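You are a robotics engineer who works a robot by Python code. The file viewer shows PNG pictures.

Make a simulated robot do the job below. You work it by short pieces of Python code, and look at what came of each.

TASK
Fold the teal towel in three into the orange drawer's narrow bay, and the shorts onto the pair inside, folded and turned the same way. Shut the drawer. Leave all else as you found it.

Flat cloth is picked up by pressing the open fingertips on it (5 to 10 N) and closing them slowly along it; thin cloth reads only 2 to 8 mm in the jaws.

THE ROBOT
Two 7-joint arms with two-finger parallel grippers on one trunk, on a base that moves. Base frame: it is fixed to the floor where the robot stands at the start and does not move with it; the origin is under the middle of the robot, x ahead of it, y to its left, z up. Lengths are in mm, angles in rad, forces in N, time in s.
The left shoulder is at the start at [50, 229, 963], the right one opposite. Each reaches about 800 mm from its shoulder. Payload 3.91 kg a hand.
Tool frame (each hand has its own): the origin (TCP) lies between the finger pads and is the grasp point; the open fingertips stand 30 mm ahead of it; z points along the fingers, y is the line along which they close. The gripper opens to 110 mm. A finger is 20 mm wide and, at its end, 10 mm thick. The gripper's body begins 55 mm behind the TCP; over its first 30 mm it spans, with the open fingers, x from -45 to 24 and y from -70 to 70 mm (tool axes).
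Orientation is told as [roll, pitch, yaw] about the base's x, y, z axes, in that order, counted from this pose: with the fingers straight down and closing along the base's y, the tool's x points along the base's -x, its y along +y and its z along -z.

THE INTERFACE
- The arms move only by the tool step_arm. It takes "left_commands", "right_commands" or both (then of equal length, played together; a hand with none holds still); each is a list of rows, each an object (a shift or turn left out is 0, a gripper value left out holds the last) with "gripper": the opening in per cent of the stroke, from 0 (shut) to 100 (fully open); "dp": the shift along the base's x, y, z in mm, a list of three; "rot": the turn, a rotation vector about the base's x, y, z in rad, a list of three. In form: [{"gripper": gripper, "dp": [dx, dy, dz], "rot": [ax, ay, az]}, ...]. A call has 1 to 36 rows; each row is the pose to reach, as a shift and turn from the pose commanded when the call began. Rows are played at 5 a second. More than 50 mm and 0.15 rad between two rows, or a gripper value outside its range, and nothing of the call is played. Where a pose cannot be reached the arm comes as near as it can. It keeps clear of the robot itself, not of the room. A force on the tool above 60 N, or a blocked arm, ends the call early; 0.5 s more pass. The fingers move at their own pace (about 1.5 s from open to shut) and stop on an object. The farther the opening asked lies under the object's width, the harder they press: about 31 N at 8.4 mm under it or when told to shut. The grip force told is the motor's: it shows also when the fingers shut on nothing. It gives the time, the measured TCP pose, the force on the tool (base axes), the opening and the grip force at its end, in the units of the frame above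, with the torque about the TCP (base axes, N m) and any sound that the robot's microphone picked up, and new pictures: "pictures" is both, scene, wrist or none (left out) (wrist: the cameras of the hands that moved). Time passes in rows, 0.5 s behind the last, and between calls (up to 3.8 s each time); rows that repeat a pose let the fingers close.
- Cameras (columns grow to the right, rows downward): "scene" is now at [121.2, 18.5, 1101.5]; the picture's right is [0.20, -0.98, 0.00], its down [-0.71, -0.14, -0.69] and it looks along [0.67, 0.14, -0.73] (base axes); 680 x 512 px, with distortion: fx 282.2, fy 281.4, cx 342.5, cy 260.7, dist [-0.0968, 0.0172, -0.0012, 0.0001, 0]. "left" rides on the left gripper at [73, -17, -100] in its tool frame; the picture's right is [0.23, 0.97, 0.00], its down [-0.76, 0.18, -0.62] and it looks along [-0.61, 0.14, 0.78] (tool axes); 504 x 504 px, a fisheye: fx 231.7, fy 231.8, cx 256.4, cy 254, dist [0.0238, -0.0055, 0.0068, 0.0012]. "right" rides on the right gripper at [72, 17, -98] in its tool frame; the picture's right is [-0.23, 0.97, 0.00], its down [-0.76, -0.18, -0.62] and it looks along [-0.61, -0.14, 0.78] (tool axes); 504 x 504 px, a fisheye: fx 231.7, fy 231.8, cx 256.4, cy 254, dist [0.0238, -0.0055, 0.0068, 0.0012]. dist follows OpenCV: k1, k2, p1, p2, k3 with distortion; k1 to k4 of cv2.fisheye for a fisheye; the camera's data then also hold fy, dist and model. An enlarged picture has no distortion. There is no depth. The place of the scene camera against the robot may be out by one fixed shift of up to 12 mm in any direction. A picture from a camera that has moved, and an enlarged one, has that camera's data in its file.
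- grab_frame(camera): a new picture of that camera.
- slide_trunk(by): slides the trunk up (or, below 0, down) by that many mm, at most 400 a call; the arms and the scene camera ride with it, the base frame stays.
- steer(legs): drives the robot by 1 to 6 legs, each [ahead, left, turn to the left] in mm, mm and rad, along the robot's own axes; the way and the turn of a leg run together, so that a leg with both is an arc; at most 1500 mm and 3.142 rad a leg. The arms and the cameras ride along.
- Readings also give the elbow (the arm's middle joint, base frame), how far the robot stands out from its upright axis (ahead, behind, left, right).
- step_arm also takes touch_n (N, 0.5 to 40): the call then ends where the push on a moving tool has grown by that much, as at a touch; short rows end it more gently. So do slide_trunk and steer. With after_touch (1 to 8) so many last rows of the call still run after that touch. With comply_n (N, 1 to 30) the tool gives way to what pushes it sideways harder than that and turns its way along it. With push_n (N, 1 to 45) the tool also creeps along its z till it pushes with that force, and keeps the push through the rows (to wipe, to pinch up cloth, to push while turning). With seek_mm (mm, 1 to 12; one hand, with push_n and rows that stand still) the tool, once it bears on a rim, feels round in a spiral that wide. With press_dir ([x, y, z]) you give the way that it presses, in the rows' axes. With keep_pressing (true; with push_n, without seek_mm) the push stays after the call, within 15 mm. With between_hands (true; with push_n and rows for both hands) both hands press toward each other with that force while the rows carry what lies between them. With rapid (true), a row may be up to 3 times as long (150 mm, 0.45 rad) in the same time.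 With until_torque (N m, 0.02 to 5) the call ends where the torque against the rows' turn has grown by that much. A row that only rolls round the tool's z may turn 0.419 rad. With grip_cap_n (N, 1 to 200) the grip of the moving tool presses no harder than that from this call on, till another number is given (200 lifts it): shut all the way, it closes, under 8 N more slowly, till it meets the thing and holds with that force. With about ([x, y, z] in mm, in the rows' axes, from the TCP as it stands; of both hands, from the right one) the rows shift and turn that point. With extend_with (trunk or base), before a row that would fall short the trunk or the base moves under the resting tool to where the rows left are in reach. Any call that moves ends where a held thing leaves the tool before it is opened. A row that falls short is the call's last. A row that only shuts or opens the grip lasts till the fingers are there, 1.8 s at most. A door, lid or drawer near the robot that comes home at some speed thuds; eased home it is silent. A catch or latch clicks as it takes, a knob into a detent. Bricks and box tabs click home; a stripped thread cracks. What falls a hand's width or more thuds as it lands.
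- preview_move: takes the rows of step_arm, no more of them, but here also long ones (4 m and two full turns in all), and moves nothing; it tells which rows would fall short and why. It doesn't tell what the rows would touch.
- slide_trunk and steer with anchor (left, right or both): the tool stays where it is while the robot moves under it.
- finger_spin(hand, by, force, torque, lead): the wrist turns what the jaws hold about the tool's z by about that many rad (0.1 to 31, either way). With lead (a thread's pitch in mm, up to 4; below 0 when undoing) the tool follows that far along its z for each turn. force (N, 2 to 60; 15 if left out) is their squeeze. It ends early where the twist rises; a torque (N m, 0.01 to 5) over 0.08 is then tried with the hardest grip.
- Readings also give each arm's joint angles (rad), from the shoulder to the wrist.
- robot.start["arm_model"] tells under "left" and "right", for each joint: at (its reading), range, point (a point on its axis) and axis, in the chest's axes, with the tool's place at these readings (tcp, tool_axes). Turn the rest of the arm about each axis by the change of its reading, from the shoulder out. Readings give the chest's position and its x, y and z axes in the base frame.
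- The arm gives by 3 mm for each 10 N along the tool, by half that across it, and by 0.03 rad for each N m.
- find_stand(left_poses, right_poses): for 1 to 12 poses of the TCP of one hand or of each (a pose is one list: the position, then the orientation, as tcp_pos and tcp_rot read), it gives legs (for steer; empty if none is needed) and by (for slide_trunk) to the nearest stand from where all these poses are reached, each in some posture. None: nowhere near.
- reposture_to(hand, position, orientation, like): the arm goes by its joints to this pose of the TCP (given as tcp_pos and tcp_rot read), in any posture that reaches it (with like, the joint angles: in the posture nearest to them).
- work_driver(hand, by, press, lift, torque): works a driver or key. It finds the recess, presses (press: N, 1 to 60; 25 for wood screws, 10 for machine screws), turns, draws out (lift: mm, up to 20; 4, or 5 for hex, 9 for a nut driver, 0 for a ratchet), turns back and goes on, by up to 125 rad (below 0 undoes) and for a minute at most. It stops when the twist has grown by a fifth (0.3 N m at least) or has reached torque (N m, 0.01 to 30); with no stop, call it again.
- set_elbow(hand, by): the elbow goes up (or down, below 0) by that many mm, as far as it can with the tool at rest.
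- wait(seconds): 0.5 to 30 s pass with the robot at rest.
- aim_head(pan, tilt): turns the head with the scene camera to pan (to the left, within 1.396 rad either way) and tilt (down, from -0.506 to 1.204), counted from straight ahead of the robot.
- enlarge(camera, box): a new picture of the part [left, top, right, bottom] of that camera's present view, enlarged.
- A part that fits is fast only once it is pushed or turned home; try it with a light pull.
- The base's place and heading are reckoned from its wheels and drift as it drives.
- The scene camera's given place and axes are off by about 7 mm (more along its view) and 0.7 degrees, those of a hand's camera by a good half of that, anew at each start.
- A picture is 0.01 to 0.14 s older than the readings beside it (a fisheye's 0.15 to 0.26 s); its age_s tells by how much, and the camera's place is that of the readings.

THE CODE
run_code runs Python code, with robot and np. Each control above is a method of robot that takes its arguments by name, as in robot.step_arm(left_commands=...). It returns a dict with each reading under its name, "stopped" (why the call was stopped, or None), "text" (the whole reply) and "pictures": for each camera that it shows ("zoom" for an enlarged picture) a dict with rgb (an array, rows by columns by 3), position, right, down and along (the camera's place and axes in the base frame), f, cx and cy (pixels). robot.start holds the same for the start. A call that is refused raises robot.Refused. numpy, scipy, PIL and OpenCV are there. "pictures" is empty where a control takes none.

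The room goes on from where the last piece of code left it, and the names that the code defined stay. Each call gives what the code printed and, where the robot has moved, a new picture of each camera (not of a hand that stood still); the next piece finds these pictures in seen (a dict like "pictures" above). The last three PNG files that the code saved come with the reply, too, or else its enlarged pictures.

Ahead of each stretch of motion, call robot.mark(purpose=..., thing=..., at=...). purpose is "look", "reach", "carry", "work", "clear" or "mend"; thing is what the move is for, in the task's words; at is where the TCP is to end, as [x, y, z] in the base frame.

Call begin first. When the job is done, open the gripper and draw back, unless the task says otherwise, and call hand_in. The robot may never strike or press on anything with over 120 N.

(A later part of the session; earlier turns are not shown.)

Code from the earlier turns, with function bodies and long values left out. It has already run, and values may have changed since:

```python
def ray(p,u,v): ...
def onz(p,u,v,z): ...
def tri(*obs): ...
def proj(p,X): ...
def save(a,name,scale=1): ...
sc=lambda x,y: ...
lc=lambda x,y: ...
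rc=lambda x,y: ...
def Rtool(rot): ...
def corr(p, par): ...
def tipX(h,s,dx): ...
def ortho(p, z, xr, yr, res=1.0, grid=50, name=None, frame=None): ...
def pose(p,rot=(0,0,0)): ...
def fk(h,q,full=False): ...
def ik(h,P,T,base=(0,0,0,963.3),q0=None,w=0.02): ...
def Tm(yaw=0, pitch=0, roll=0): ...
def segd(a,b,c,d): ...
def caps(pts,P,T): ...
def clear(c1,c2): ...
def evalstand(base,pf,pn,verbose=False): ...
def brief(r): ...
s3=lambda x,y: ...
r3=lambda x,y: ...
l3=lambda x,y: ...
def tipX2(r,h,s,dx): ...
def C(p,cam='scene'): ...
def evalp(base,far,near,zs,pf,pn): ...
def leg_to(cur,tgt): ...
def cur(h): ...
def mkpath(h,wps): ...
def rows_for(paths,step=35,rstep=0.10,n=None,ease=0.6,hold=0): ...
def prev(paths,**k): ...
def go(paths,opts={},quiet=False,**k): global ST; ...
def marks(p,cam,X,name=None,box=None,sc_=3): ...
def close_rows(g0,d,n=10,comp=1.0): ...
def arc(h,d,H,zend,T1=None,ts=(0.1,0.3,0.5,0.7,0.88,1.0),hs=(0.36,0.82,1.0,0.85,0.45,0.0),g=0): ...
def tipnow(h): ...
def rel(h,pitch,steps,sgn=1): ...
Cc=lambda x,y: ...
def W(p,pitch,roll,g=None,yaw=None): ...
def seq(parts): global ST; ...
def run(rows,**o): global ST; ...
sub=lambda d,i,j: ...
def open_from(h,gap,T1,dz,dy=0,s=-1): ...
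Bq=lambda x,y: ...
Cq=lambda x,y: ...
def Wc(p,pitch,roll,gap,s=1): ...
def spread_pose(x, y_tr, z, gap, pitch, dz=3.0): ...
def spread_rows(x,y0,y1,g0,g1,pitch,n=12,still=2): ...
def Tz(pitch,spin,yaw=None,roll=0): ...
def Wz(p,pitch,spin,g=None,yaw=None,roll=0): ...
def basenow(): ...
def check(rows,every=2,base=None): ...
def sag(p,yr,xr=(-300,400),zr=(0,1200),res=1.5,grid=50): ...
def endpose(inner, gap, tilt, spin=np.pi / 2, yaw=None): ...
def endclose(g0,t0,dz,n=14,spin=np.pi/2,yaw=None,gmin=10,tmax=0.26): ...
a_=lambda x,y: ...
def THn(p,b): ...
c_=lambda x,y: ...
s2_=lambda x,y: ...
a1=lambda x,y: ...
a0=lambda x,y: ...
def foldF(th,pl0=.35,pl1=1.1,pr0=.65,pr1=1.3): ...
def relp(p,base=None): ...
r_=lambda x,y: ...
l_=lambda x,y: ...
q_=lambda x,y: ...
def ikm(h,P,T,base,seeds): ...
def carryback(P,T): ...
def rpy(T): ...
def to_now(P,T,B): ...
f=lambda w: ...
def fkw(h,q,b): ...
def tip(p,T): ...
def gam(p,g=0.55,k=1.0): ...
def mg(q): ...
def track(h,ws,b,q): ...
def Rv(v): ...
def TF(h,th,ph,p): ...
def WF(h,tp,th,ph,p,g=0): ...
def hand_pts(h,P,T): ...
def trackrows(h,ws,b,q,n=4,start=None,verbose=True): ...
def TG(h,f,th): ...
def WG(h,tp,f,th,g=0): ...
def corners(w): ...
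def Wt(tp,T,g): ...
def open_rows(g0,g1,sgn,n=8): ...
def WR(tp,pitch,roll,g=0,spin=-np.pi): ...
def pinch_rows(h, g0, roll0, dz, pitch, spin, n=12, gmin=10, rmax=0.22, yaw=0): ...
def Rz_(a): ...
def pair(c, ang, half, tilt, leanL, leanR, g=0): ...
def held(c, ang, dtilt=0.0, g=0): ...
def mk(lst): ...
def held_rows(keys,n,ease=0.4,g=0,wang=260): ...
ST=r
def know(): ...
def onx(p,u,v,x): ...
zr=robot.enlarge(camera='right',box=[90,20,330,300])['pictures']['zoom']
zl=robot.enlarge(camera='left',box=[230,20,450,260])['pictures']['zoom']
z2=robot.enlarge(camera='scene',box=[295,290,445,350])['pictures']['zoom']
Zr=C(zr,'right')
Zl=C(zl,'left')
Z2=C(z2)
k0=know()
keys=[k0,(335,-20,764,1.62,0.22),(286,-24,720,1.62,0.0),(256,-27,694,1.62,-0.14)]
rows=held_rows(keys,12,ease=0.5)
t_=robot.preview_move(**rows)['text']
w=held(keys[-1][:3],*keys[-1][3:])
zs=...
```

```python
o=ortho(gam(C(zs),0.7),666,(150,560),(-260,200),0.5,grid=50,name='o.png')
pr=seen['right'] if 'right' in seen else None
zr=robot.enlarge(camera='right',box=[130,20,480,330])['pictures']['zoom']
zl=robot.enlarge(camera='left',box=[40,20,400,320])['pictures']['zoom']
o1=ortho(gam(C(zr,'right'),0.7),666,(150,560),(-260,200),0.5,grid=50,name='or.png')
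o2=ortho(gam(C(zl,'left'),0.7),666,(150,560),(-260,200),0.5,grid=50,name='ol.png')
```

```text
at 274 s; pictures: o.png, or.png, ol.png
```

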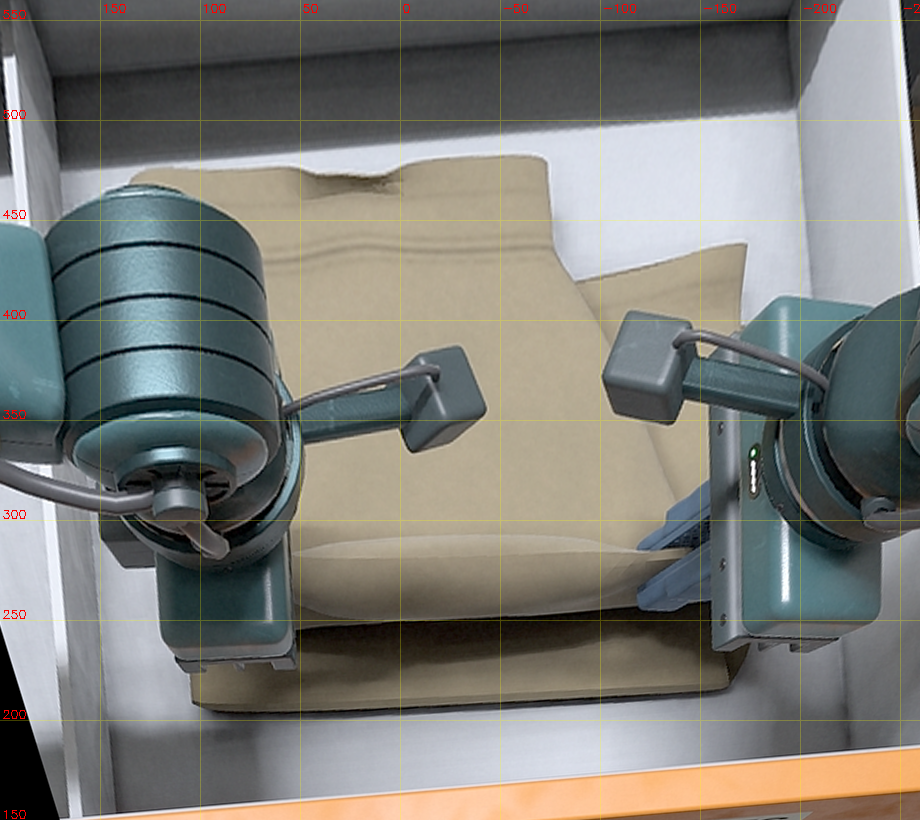

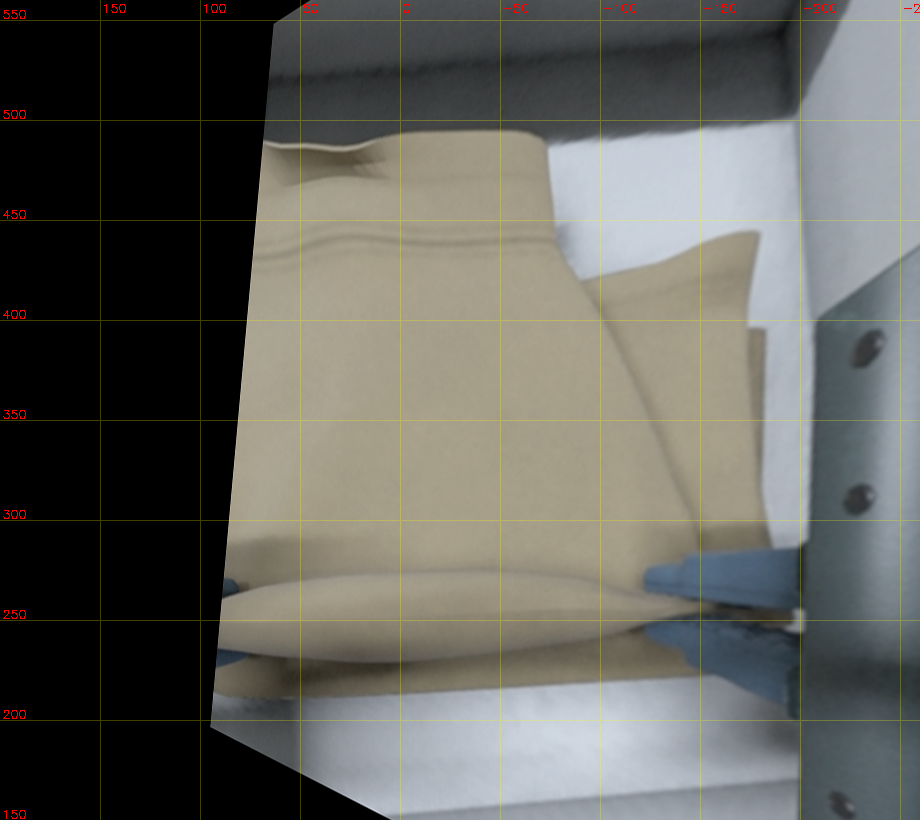

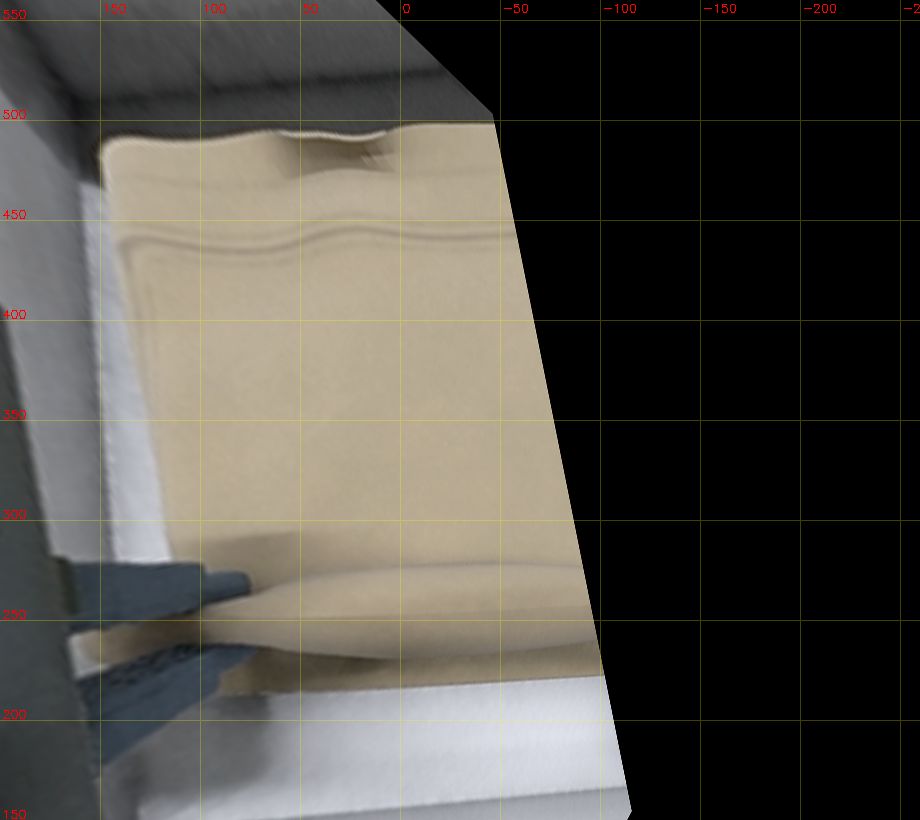

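```python
D=[(-1,0,-2,22),(-3,0,-3,32),(-5,0,-3,40),(-6,0,4,42),(-7,0,22,42),(-8,0,48,42),(-9,0,74,42),(-10,0,94,42),(-10,0,104,42)]
rows={h+'_commands':[{'dp':[float(a),float(b_),float(c)],'gripper':g_} for a,b_,c,g_ in D] for h in ('left','right')}
t_=robot.preview_move(**rows)['text']; print(t_)
if 'every row' in t_:
    robot.mark(purpose='clear',thing='shorts',at=[245,-130,826])
    r=run(rows,pictures='both')
    zs=robot.enlarge(camera='scene',box=[260,250,500,430])['pictures']['zoom']
    save(gam(zs,0.7)['rgb'],'zs.png',2)
    zr=robot.enlarge(camera='right',box=[130,20,420,310])['pictures']['zoom']
    zl=robot.enlarge(camera='left',box=[100,20,390,310])['pictures']['zoom']
    save(gam(zr,0.7)['rgb'],'zr.png',2); save(gam(zl,0.7)['rgb'],'zl.png',2)
```

```text
every row is in reach
9 rows
stopped: None
  t 280.2
  left_tcp_pos [238.6, 68.6, 829.3]
  left_tcp_rot [-0.145, 0.002, 1.616]
  left_contact_force [0.0, 0.4, -0.6]
  left_finger_gap 46.3
  left_grip_force 0.1
  left_joint angles [1.426, 0.503, -1.716, 2.053, -1.93, 1.438, -0.007]
  left_elbow [171.1, 362.0, 1060.1]
  right_tcp_pos [244.8, -131.4, 825.8]
  right_tcp_rot [0.146, 0.274, -1.475]
  right_contact_force [0.4, -0.6, 0.1]
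  right_finger_gap 45.8
  right_grip_force 0.0
  right_joint angles [1.278, 0.948, -1.606, 2.218, -1.937, 1.155, -0.265]
  right_elbow [142.0, -472.0, 1046.2]
  robot x, y, heading [-127.7, -23.5, 0.071]
  chest position [-129.9, -21.6, 1103.6]
  > left joints allow a turn about the tool's z of: [3.142, -3.316]
  > right joints allow a turn about the tool's z of: [3.316, -2.793]
at 280 s; pictures: scene, right, left, zs.png, zr.png, zl.png
```

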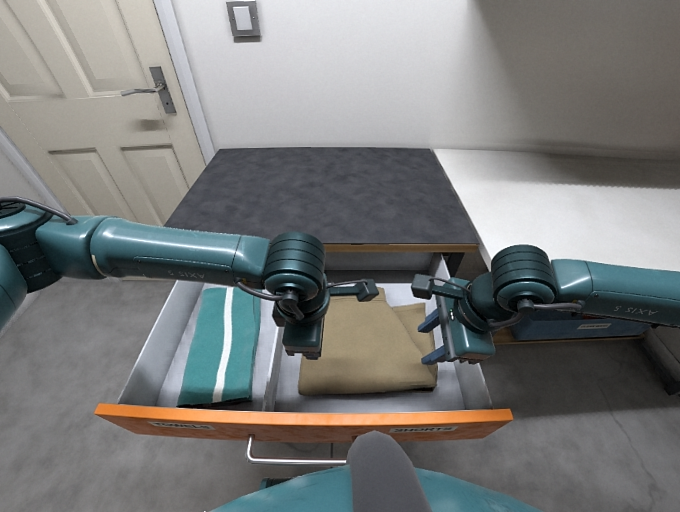

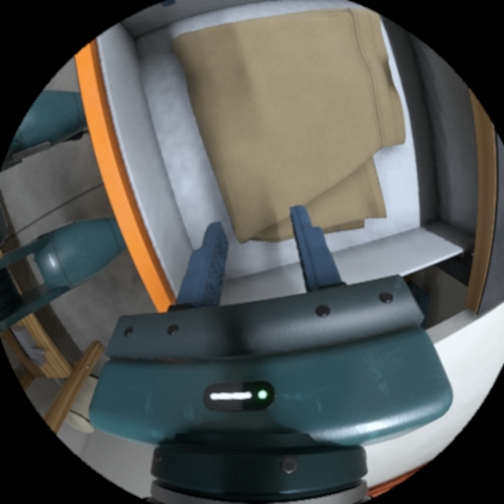

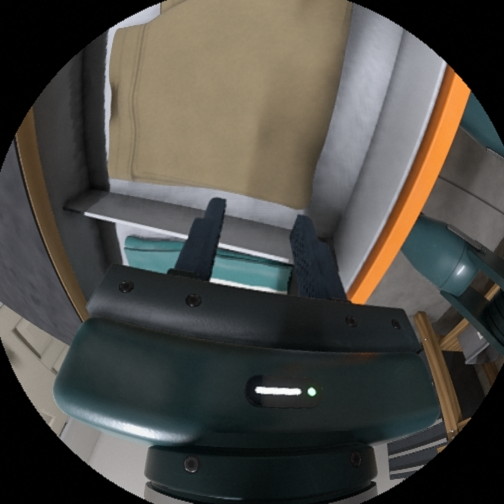

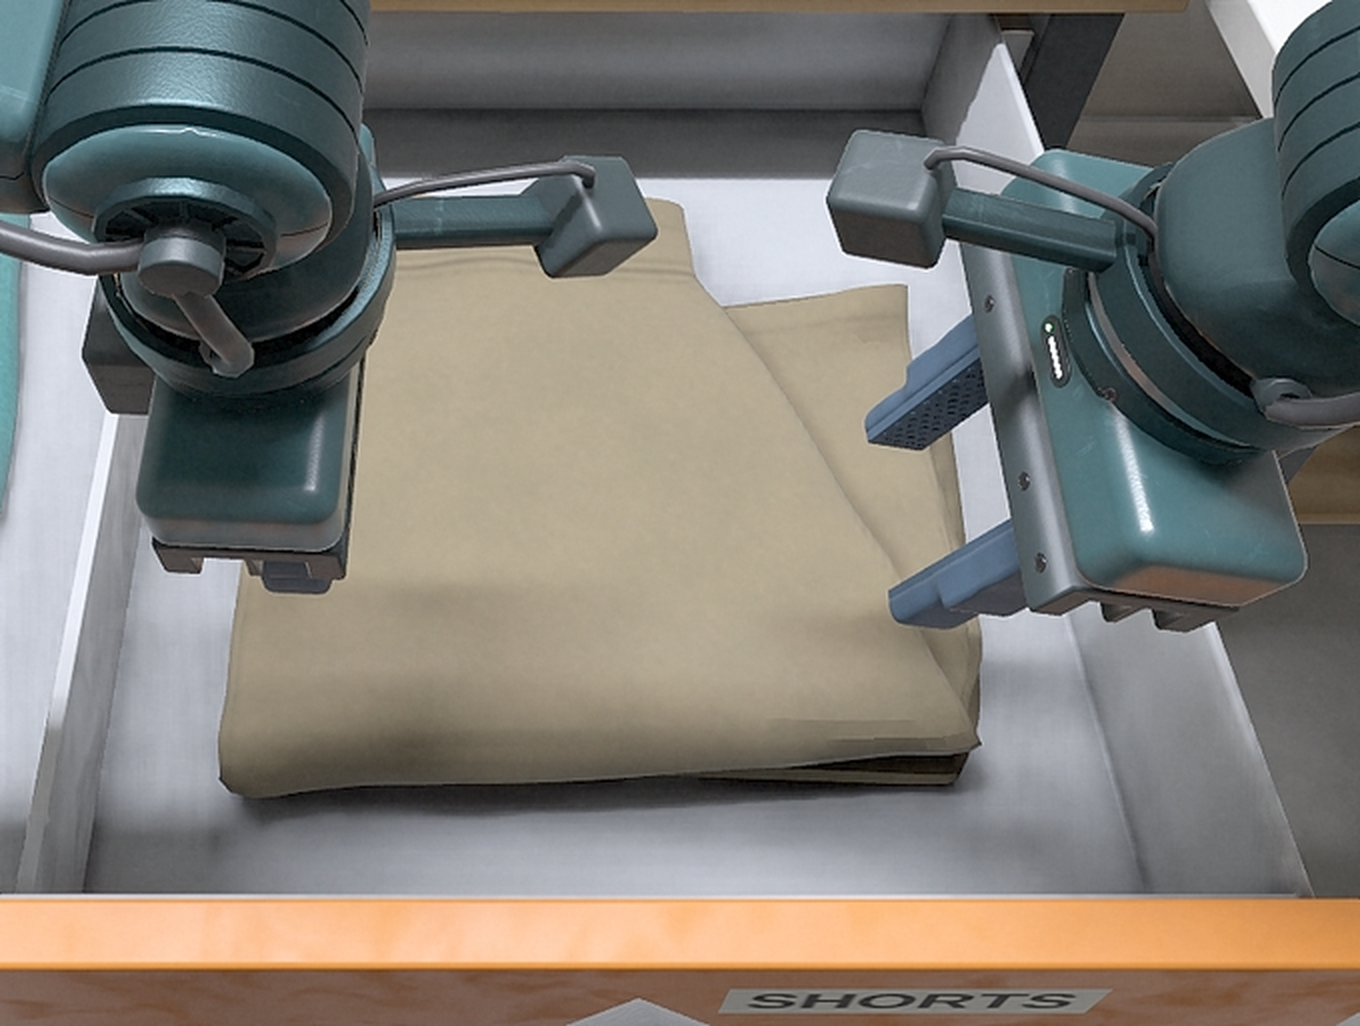

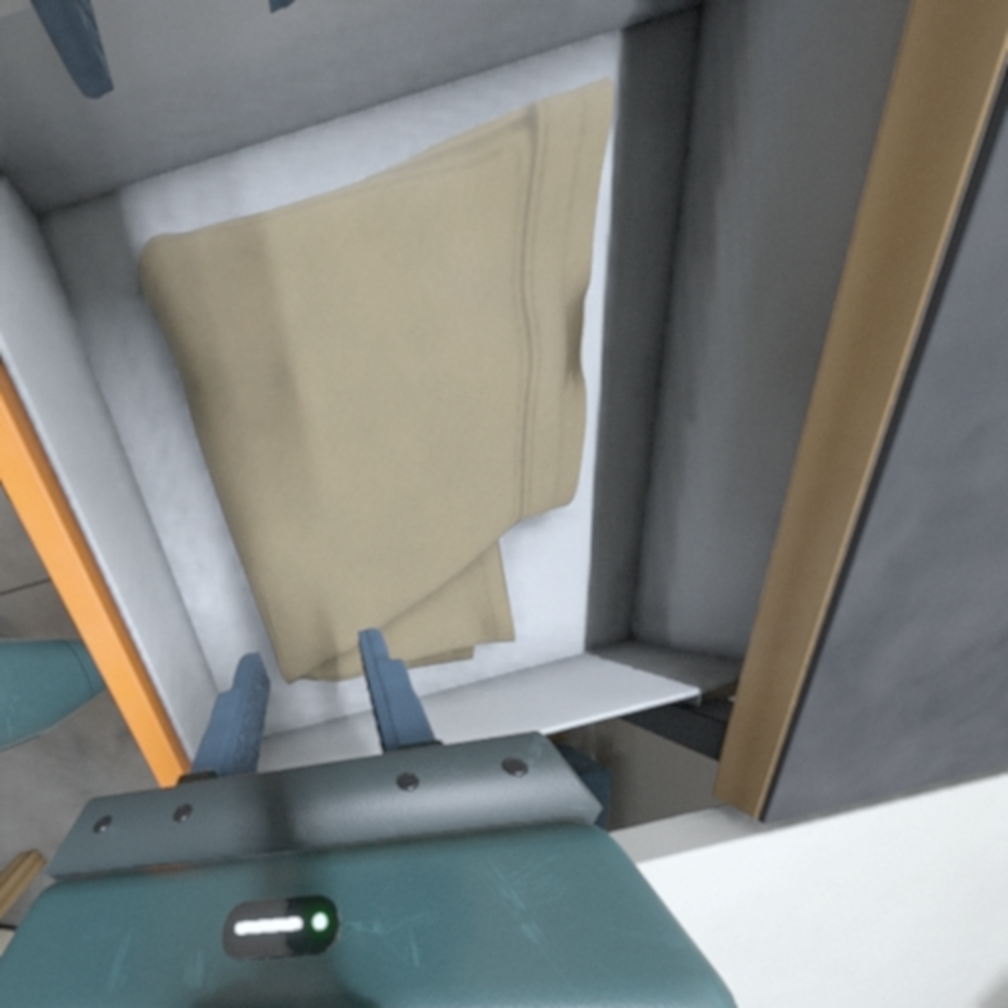

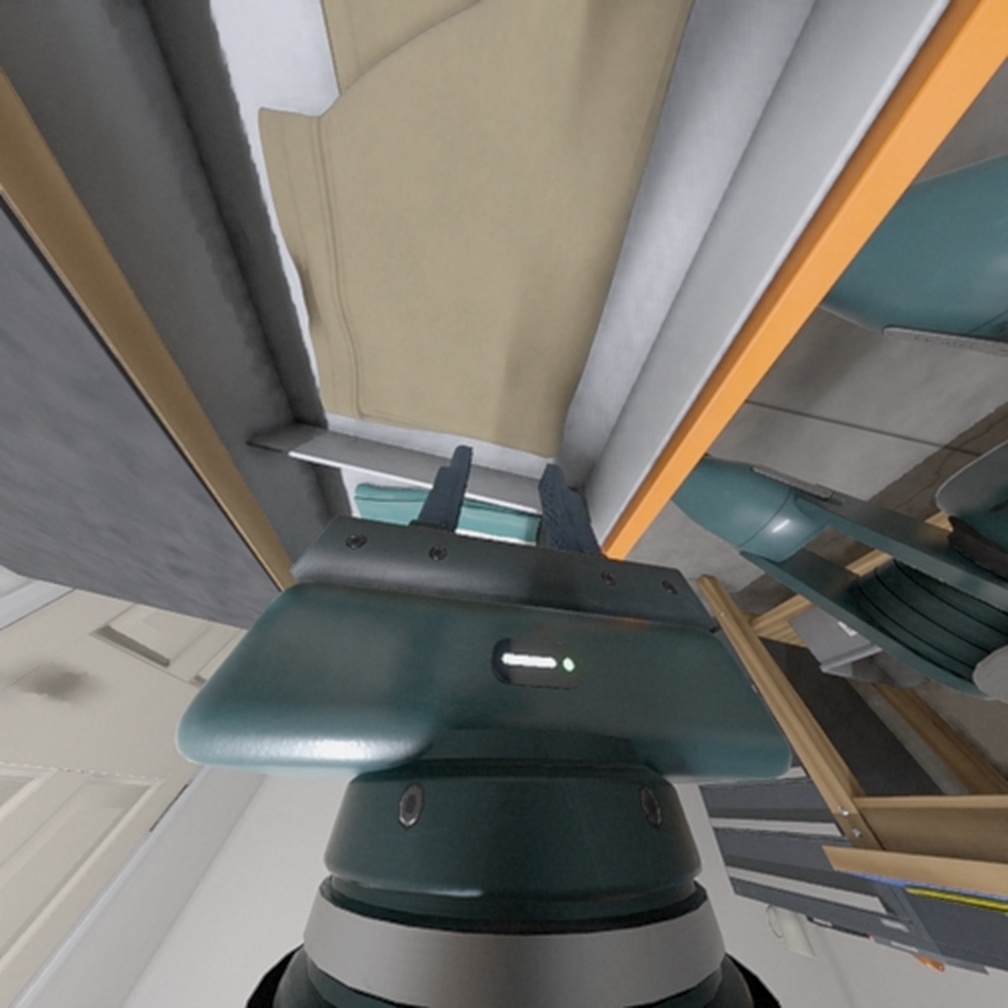

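```python
Z=C(zs);Zr=C(zr,'right');Zl=C(zl,'left')
print('near-left',tri((Z,222/2,775/2),(Zr,145/2,250/2),(Zl,560/2,455/2)))
print('near-right',tri((Z,979/2,744/2),(Zr,289/2,682/2)))
print('far-right',tri((Z,682/2,203/2),(Zr,572/2,502/2),(Zl,260/2,108/2)))
print('far-left',tri((Zr,611/2,78/2),(Zl,327/2,412/2)))
print('hem',tri((Z,906/2,286/2),(Zr,515/2,640/2)))
o1=ortho(gam(Zr,0.7),668,(150,560),(-260,200),0.5,grid=50,name='or.png')
zt=robot.enlarge(camera='scene',box=[100,270,330,440])['pictures']['zoom']
save(gam(zt,0.8)['rgb'],'zt.png',1.5)
```

```text
near-left (array([191.7,  98.4, 678.1]), [0.6, 5.3, 5.1])
near-right (array([ 229.4, -175.5,  669.6]), [1.8, 1.8])
far-right (array([489.1, -70.7, 655.6]), [1.7, 1.0, 0.8])
far-left (array([486.3, 152.6, 652.3]), [0.2, 0.2])
hem (array([ 450.2, -179.7,  651.8]), [2.5, 2.5])
at 280 s; pictures: or.png, zt.png
```

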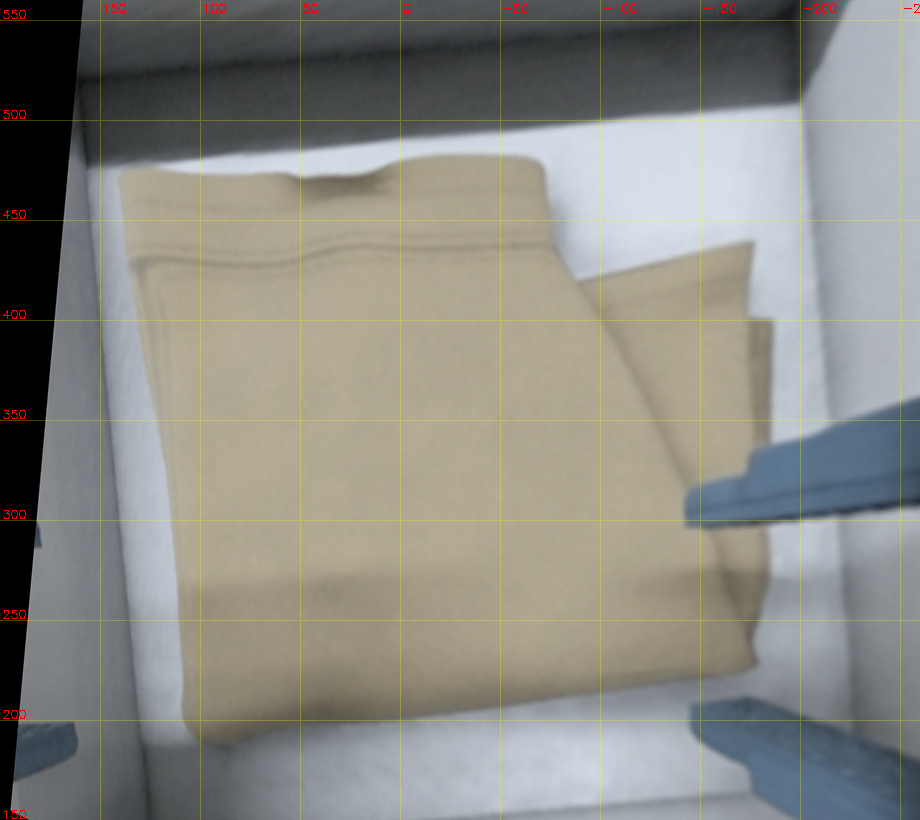

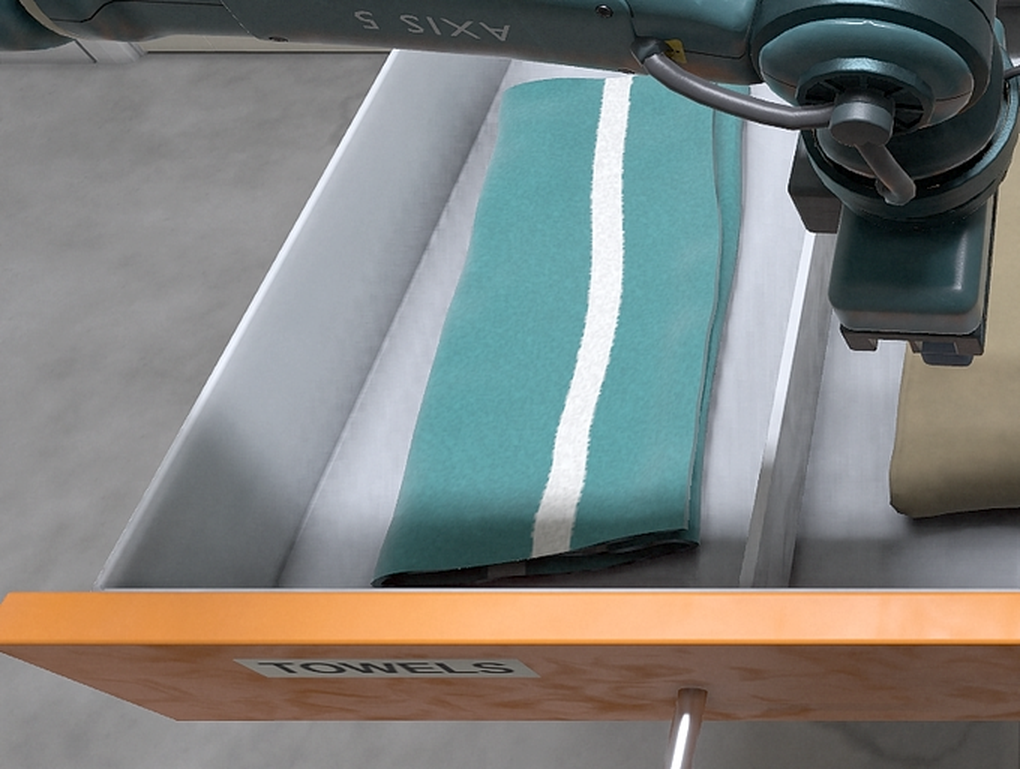

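```python
p=robot.grab_frame(camera='scene')['pictures']['scene']
zf=robot.enlarge(camera='scene',box=[80,380,530,490])['pictures']['zoom']
o=ortho(C(zf),760,(40,200),(-300,460),0.6,grid=50,name='o.png')
YD=0.08; eD=np.array([np.cos(YD),np.sin(YD),0])
def WP(tp,tilt,lean,g=0):
    T=Rz_(np.pi/2+YD)@Tz(lean,0,0,-tilt); return (tip(tp,T),T,g)
F0=np.array([112.,90,736])
LA=[WP((170,78,815),0.18,-0.15,20),WP((98,86,792),0.22,-0.3,0),WP(F0-eD*28,0.25,-0.35,0)]
LB=[WP(F0+eD*s_,t_,l_) for s_,t_,l_ in [(0,0.27,-0.35),(120,0.42,-0.3),(240,0.57,-0.2),(340,0.7,-0.1),(380,0.7,-0.1)]]
b=basenow()
trackrows('left',LA+LB,b,np.array(ST['left_joint angles']))
Tr=cur('right')[1]
RA=[Wt((262,-165,860),Tr,50),Wt((272,-225,915),Tr,60),Wt((280,-275,945),Tr,70)]
rows=rows_for({'left':LA,'right':RA},n=12); print(robot.preview_move(**rows)['text'])
rows_all=rows_for({'left':LA+LB},n=30); print(robot.preview_move(**rows_all)['text'])
```

```text
l turn 0.15 err 0.0 marg 0.11 4 [ 1.38  0.68 -1.71  2.4  -2.06  1.39  0.19] el [ 139.  407. 1054.] f [ 0.19 -0.13 -0.97] zmin 876
l turn 0.16 err 42.6 marg 0.03 4 [ 0.21  0.54 -0.79  2.48 -2.5   1.85 -0.43] el [-36. 361. 839.] f [ 0.23 -0.28 -0.93] zmin 849
l turn 0.06 err 40.0 marg 0.03 4 [-0.24  0.57 -0.64  2.48 -2.78  1.51 -0.71] el [-155.  365.  841.] f [ 0.26 -0.32 -0.91] zmin 788
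l turn 0.02 err 18.3 marg 0.03 4 [-0.18  0.59 -0.64  2.48 -2.76  1.51 -0.69] el [-138.  371.  841.] f [ 0.28 -0.32 -0.91] zmin 786
l turn 0.16 err 0.0 marg 0.07 4 [ 0.08  0.5  -0.62  2.25 -2.75  1.47 -0.79] el [-67. 351. 828.] f [ 0.41 -0.26 -0.87] zmin 775
l turn 0.18 err 0.0 marg 0.03 5 [ 0.35  0.41 -0.69  1.92 -2.83  1.35 -0.83] el [ 10. 331. 838.] f [ 0.54 -0.16 -0.83] zmin 764
l turn 0.16 err 0.0 marg 0.03 5 [ 0.72  0.43 -1.02  1.57 -2.83  1.14 -0.61] el [ 93. 338. 893.] f [ 0.65 -0.05 -0.76] zmin 754
l turn 0.00 err 0.0 marg 0.04 5 [ 0.79  0.36 -1.01  1.39 -2.78  1.07 -0.69] el [114. 320. 903.] f [ 0.65 -0.05 -0.76] zmin 754
left hand would fall short: row 7, 8, 9, 10, 11, 12 (row 7: joint 4 at its end (1 is at the shoulder); short by 26.0 mm and 0.052 rad; the last pose is in reach with the trunk moved by 50.0 mm; with extend_with the robot looks for a place from which the rows are in reach)
left hand would fall short: row 8, 9, 10, 11, 12 (row 8: joint 4 at its end (1 is at the shoulder); short by 26.0 mm and 0.052 rad; another posture of the arm reaches the last pose; with extend_with the robot looks for a place from which the rows are in reach)
at 280 s; pictures: scene, o.png
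```

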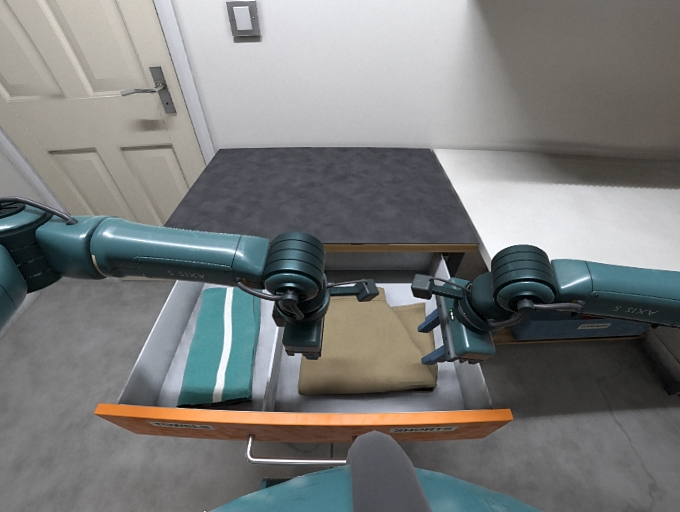

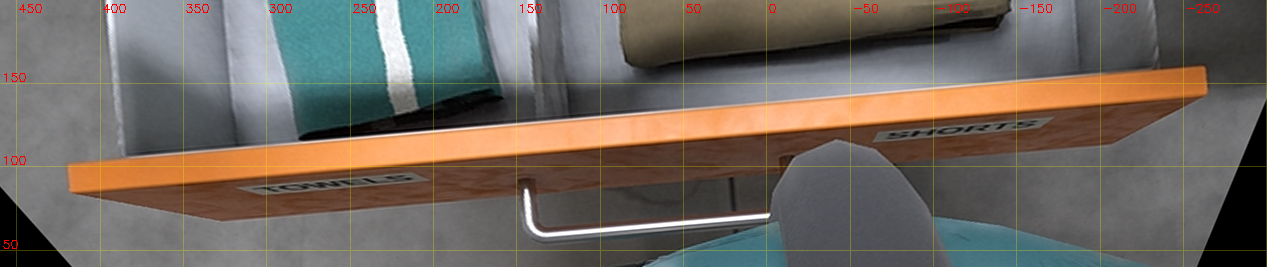

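```python
F0=np.array([116.,55,736])
LA=[WP((175,62,808),0.12,0.03,20),WP((108,55,786),0.08,0.08,0),WP(F0-eD*26,0.12,0.05,0)]
LB=[WP(F0+eD*s_,t_,l_) for s_,t_,l_ in [(0,0.17,0.03),(120,0.33,0.0),(240,0.48,0.0),(340,0.6,0.0),(380,0.6,0.0)]]
trackrows('left',LA+LB,b,np.array(ST['left_joint angles']))
rows=rows_for({'left':LA,'right':RA},n=12); print(robot.preview_move(**rows)['text']); check(rows,3)
rows_all=rows_for({'left':LA+LB},n=30); print(robot.preview_move(**rows_all)['text'])
for w in LA+LB:
    T=w[1]; t0=w[0]+30*T[:,2]; yo=T[:,1]*np.sign(T[0,1])
    print('tip edge',(t0+yo*10).round(),'step',(t0+yo*17-22*T[:,2]).round(),'finger root',(t0+yo*20-70*T[:,2]).round(),'palm far',(t0+yo*70-85*T[:,2]).round())
```

```text
l turn 0.06 err 0.0 marg 0.27 4 [ 1.42  0.46 -1.72  2.24 -1.93  1.54  0.25] el [ 177.  351. 1057.] f [ 0.12  0.04 -0.99] zmin 876
l turn 0.06 err 0.0 marg 0.17 4 [ 1.34  0.36 -1.8   2.34 -1.98  1.61  0.46] el [ 185.  321. 1031.] f [ 0.07  0.09 -0.99] zmin 863
l turn 0.05 err 0.0 marg 0.17 4 [ 1.23  0.34 -1.95  2.33 -2.22  1.56  0.53] el [176. 316. 998.] f [ 0.12  0.06 -0.99] zmin 811
l turn 0.05 err 0.0 marg 0.19 4 [ 1.26  0.37 -1.95  2.31 -2.25  1.53  0.48] el [ 176.  325. 1007.] f [ 0.17  0.04 -0.99] zmin 807
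l turn 0.16 err 0.0 marg 0.25 4 [ 1.35  0.44 -1.93  2.09 -2.31  1.37  0.26] el [ 175.  346. 1034.] f [ 0.32  0.03 -0.95] zmin 794
l turn 0.15 err 0.0 marg 0.5 4 [ 1.39  0.41 -1.92  1.78 -2.35  1.2   0.08] el [ 182.  336. 1043.] f [ 0.46  0.04 -0.89] zmin 779
l turn 0.12 err 0.0 marg 0.49 5 [ 1.38  0.31 -1.9   1.43 -2.37  1.02 -0.07] el [ 191.  309. 1040.] f [ 0.56  0.05 -0.83] zmin 767
l turn 0.00 err 0.0 marg 0.51 5 [ 1.37  0.25 -1.89  1.23 -2.29  0.94 -0.2 ] el [ 197.  289. 1037.] f [ 0.56  0.05 -0.83] zmin 767
every row is in reach
0  l [230.  68. 832.] e=0.0 el=[ 171.  362. 1061.] r [ 247. -136.  834.] e=0.0 el=[ 139. -476. 1051.] clear 33
3  l [183.  62. 838.] e=0.0 el=[ 175.  354. 1059.] r [ 256. -165.  878.] e=0.0 el=[ 119. -496. 1073.] clear 80
6  l [123.  54. 826.] e=0.0 el=[ 184.  330. 1042.] r [ 265. -213.  927.] e=0.0 el=[  83. -520. 1093.] clear 169
9  l [ 92.  51. 791.] e=0.0 el=[ 181.  317. 1012.] r [ 273. -262.  962.] e=0.0 el=[  50. -536. 1103.] clear 229
11  l [ 87.  51. 766.] e=0.0 el=[176. 316. 997.] r [ 276. -283.  974.] e=0.0 el=[  38. -540. 1106.] clear 238
every row is in reach
tip edge [185.  63. 809.] step [189.  62. 832.] finger root [187.  61. 880.] palm far [234.  64. 901.]
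tip edge [118.  56. 787.] step [123.  54. 809.] finger root [123.  51. 857.] palm far [171.  53. 876.]
tip edge [100.  54. 737.] step [104.  53. 760.] finger root [102.  50. 808.] palm far [150.  53. 829.]
tip edge [126.  56. 738.] step [129.  55. 761.] finger root [124.  54. 808.] palm far [171.  57. 832.]
tip edge [245.  65. 739.] step [245.  65. 762.] finger root [232.  64. 809.] palm far [274.  68. 839.]
tip edge [364.  75. 741.] step [360.  75. 763.] finger root [341.  73. 807.] palm far [378.  76. 844.]
tip edge [463.  83. 742.] step [457.  82. 764.] finger root [432.  80. 805.] palm far [465.  83. 846.]
tip edge [503.  86. 742.] step [496.  85. 764.] finger root [472.  84. 805.] palm far [505.  86. 846.]
at 280 s; pictures: scene
```

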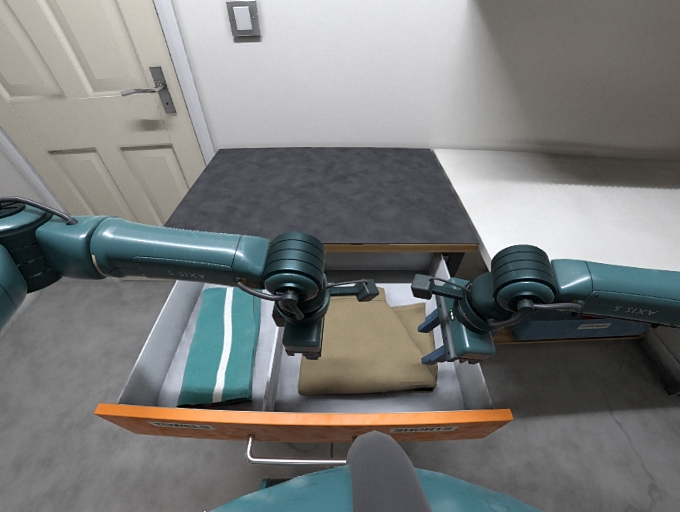

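```python
F0=np.array([116.,55,731])   # point on the front where the far fingertip's edge bears
def WE(s_,t_,l_=0.0,g=0):
    T=Rz_(np.pi/2+YD)@Tz(l_,0,0,-t_); yo=T[:,1]*np.sign(T[0,1])
    return (tip(F0+eD*s_-yo*10,T),T,g)
LA=[WP((170,62,808),0.12,0.03,15),WP((97,54,784),0.09,0.08,0),WE(-22,0.14,0.05)]
RA=[Wt((270,-160,860),Tr,50),Wt((300,-210,912),Tr,60),Wt((330,-250,945),Tr,70)]
rows=rows_for({'left':LA,'right':RA},n=11)
t_=robot.preview_move(**rows)['text']; print(t_)
assert 'every row' in t_
robot.mark(purpose='reach',thing='orange drawer',at=[float(v) for v in LA[-1][0]])
r=run(rows)
LB=[WE(0,0.18,0.03),WE(120,0.36),WE(240,0.55),WE(350,0.73)]
rows=rows_for({'left':LB},n=22,ease=0.85)
t_=robot.preview_move(**rows)['text']; print(t_)
print(np.round([x['dp'][0] for x in rows['left_commands']]))
assert 'every row' in t_ and r['stopped'] is None
robot.mark(purpose='work',thing='orange drawer',at=[float(v) for v in WE(380,0.75)[0]])
r=run(rows,pictures='both'); print(tipnow('left'))
```

```text
every row is in reach
11 rows
stopped: None
  t 283.0
  left_tcp_pos [80.3, 50.2, 759.1]
  left_tcp_rot [-0.141, -0.051, 1.662]
  left_contact_force [0.0, 0.4, -0.2]
  left_finger_gap 0.0
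  left_grip_force 1.9
  left_joint angles [1.223, 0.314, -1.981, 2.33, -2.262, 1.573, 0.572]
  left_elbow [176.8, 308.9, 994.0]
  right_tcp_pos [327.1, -258.5, 973.1]
  right_tcp_rot [0.147, 0.281, -1.475]
  right_contact_force [0.4, -0.3, 0.1]
  right_finger_gap 78.3
  right_grip_force 0.1
  right_joint angles [1.546, 1.194, -1.377, 1.943, -1.408, 1.436, -0.819]
  right_elbow [89.0, -517.0, 1103.8]
  robot x, y, heading [-127.7, -23.4, 0.071]
  chest position [-130.1, -21.5, 1103.5]
  > left joints allow a turn about the tool's z of: [1.222, -2.967]
  > right joints allow a turn about the tool's z of: [3.84, -2.094]
every row is in reach
[  4.  12.  23.  36.  52.  70.  90. 111. 133. 155. 179. 202. 224. 246.
 267. 287. 305. 321. 334. 345. 353. 357.]
22 rows
stopped: None
  t 287.8
  left_tcp_pos [431.9, 82.7, 749.5]
  left_tcp_rot [-0.728, -0.014, 1.665]
  left_contact_force [-15.8, 6.2, 8.2]
  left_finger_gap 0.0
  left_grip_force 1.4
  left_joint angles [1.351, 0.304, -1.969, 1.475, -2.588, 1.044, 0.12]
  left_elbow [188.8, 306.9, 1031.1]
  right_tcp_pos [325.3, -258.0, 974.4]
  right_tcp_rot [0.149, 0.279, -1.475]
  right_contact_force [0.5, -0.4, 0.1]
  right_finger_gap 78.3
  right_grip_force 0.2
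  right_joint angles [1.583, 1.197, -1.421, 1.946, -1.4, 1.422, -0.819]
  right_elbow [87.9, -517.0, 1107.8]
  robot x, y, heading [-127.7, -23.4, 0.071]
  chest position [-131.4, -21.4, 1103.6]
  > left joints allow a turn about the tool's z of: [3.491, -3.316]
[451.743  84.89  727.107]
at 288 s; pictures: scene, right, left
```

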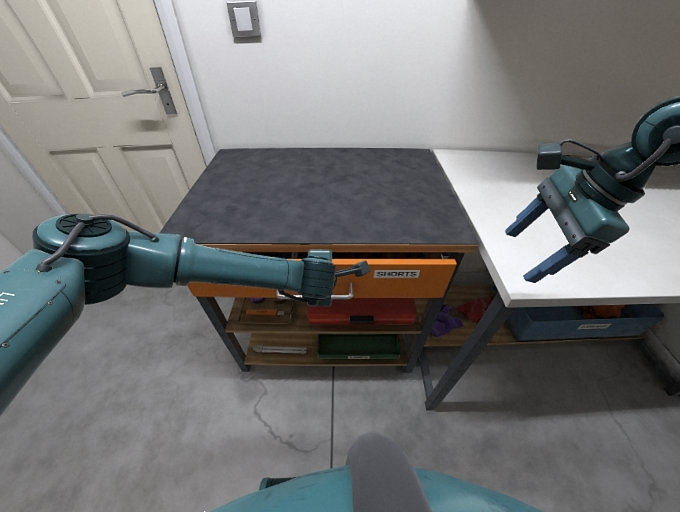

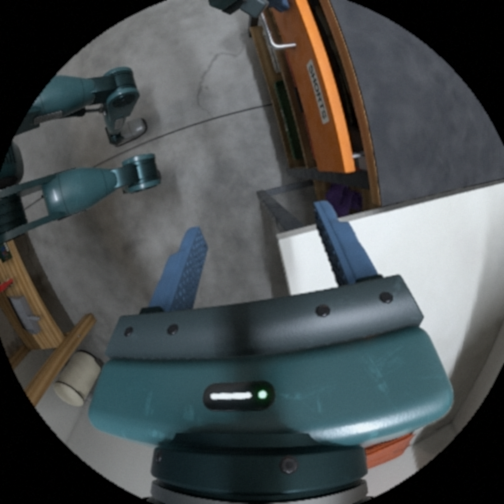

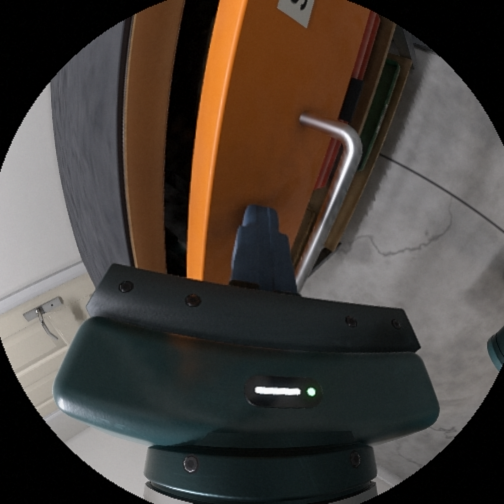

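```python
e2=np.array([np.cos(0.09),np.sin(0.09),0.03])
rows={'left_commands':[{'dp':[float(v) for v in e2*s_]} for s_ in np.arange(4,52,4)]}
r=run(rows,touch_n=11,pictures='both'); print(tipnow('left')); print(r['text'][:200]); print([k for k in r if 'sound' in k], [l for l in r['text'].split('\n') if 'sound' in l or 'heard' in l or 'click' in l or 'thud' in l])
zr=robot.enlarge(camera='right',box=[270,20,430,220])['pictures']['zoom']
save(gam(zr,0.7)['rgb'],'zr.png',2)
```

```text
12 rows
stopped: stopped in row 11 (left hand): the force on the tool changed by as much as was asked; the commanded pose now lies on the row's line, as far along as the tool got
  t 290.6
  left_tcp_pos [467.0, 85.3, 749.0]
  left_tcp_rot [-0.726, -0.007, 1.66]
  left_contact_force [-6.3, 1.8, 3.4]
  left_finger_gap 0.0
  left_grip_force 1.1
  left_joint angles [1.347, 0.264, -1.948, 1.321, -2.527, 0.951, 0.024]
  left_elbow [193.1, 295.0, 1029.0]
  right_tcp_pos [326.1, -258.5, 973.8]
  right_tcp_rot [0.148, 0.281, -1.475]
  right_contact_force [0.6, -0.4, 0.0]
  right_finger_gap 78.3
  right_grip_force 0.1
  right_joint angles [1.583, 1.197, -1.421, 1.946, -1.4, 1.422, -0.819]
  right_elbow [87.9, -517.0, 1107.8]
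  robot x, y, heading [-127.5, -23.5, 0.071]
  chest position [-130.4, -21.6, 1103.8]
  > left joints allow a turn about the tool's z of: [3.491, -3.316]
  > heard: thud
  > stopped in row 11 (left hand): the force on the tool changed by as much as was asked; the commanded pose now lies on the row's line, as far along as the tool got
[486.823  87.231 726.565]
t: 290.6
left_tcp_pos: [467.0, 85.3, 749.0]
left_tcp_rot: [-0.726, -0.007, 1.66]
left_contact_force: [-6.3, 1.8, 3.4]
left_ft_torque: [0.04, 0.0, 0.13]
left_finger_gap: 0.0
left_grip_force: 1.1
left_j
[] ['heard: thud']
at 291 s; pictures: scene, left, zr.png
```

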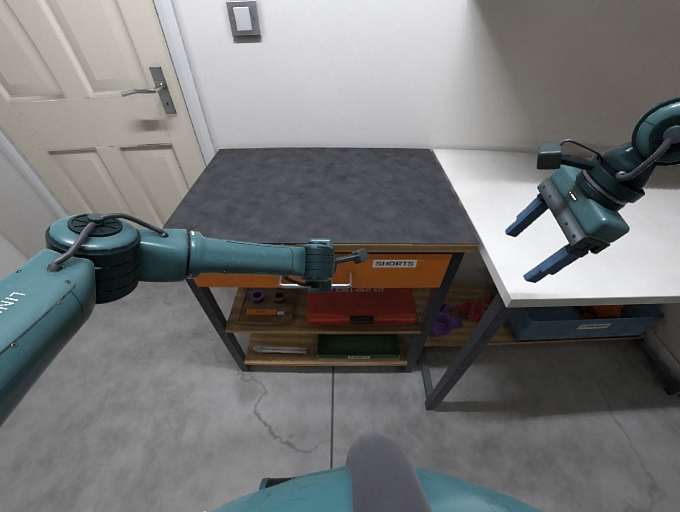

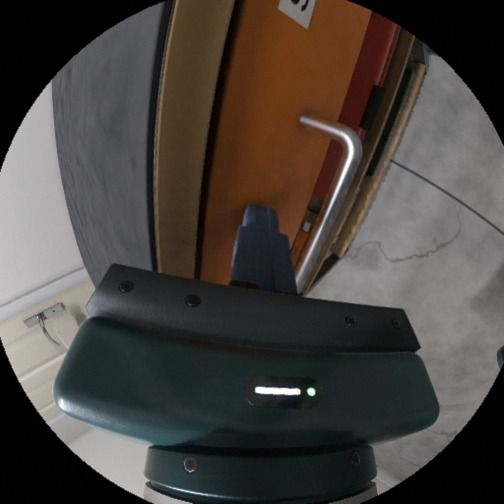

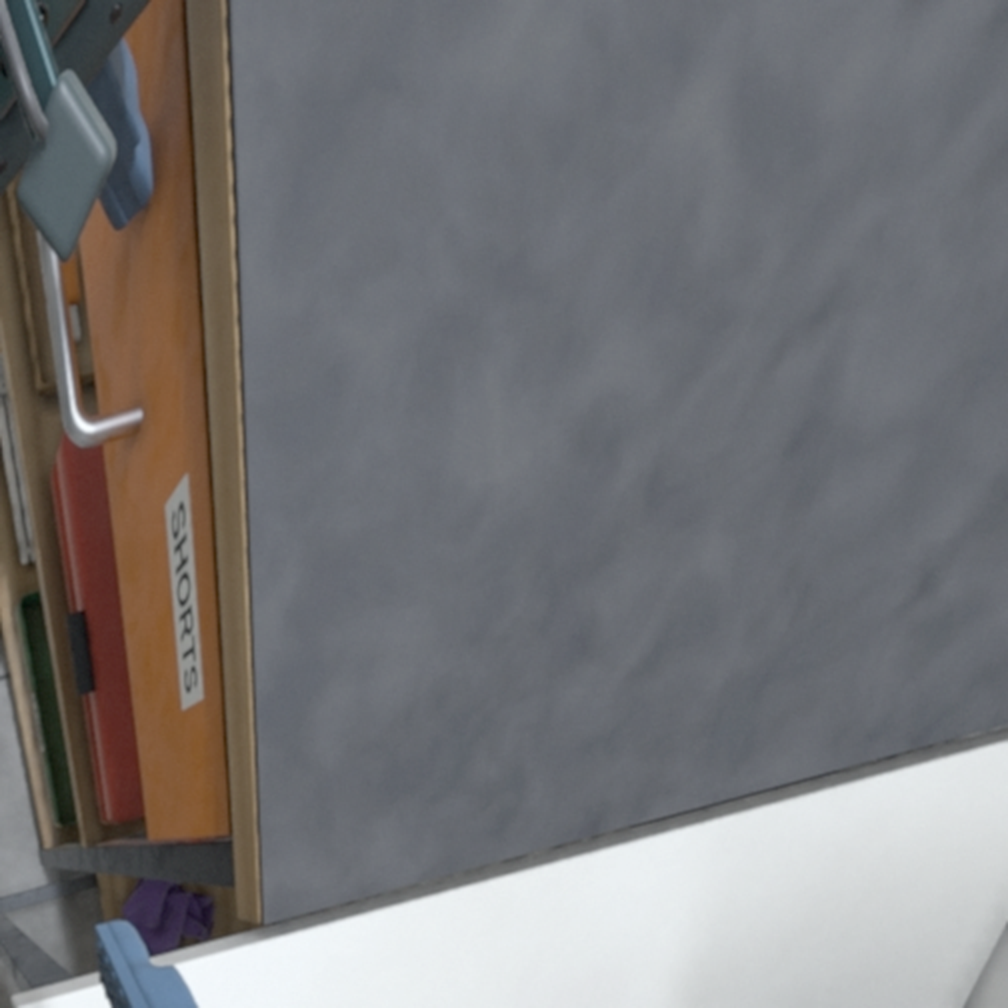

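```python
LC=[WE(345,0.72,0,10),WP((400,110,790),0.6,-0.05,40),WP((340,190,900),0.35,-0.15,70)]
rows=rows_for({'left':LC},n=11)
t_=robot.preview_move(**rows)['text']; print(t_)
assert 'every row' in t_
robot.mark(purpose='clear',thing='orange drawer',at=[float(v) for v in LC[-1][0]])
r=run(rows,pictures='both')
zs=robot.enlarge(camera='scene',box=[150,220,510,400])['pictures']['zoom']
save(gam(zs,0.8)['rgb'],'zs.png',2)
save(robot.start['pictures']['scene']['rgb'],'start.png',2)
```

```text
every row is in reach
11 rows
stopped: None
  t 293.2
  left_tcp_pos [330.7, 191.8, 926.3]
  left_tcp_rot [-0.358, 0.148, 1.594]
  left_contact_force [0.3, 0.2, -0.3]
  left_finger_gap 76.7
  left_grip_force 0.0
  left_joint angles [1.772, 0.909, -1.819, 2.012, -1.751, 1.14, -0.442]
  left_elbow [87.9, 458.0, 1140.0]
  right_tcp_pos [326.5, -258.4, 973.4]
  right_tcp_rot [0.146, 0.281, -1.475]
  right_contact_force [0.6, -0.5, 0.3]
  right_finger_gap 78.3
  right_grip_force 0.0
  right_joint angles [1.583, 1.197, -1.421, 1.946, -1.4, 1.421, -0.819]
  right_elbow [87.9, -517.0, 1107.8]
  robot x, y, heading [-127.7, -23.5, 0.071]
  chest position [-130.0, -21.6, 1104.0]
  > left joints allow a turn about the tool's z of: [2.443, -3.491]
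at 293 s; pictures: scene, left, zs.png, start.png
```

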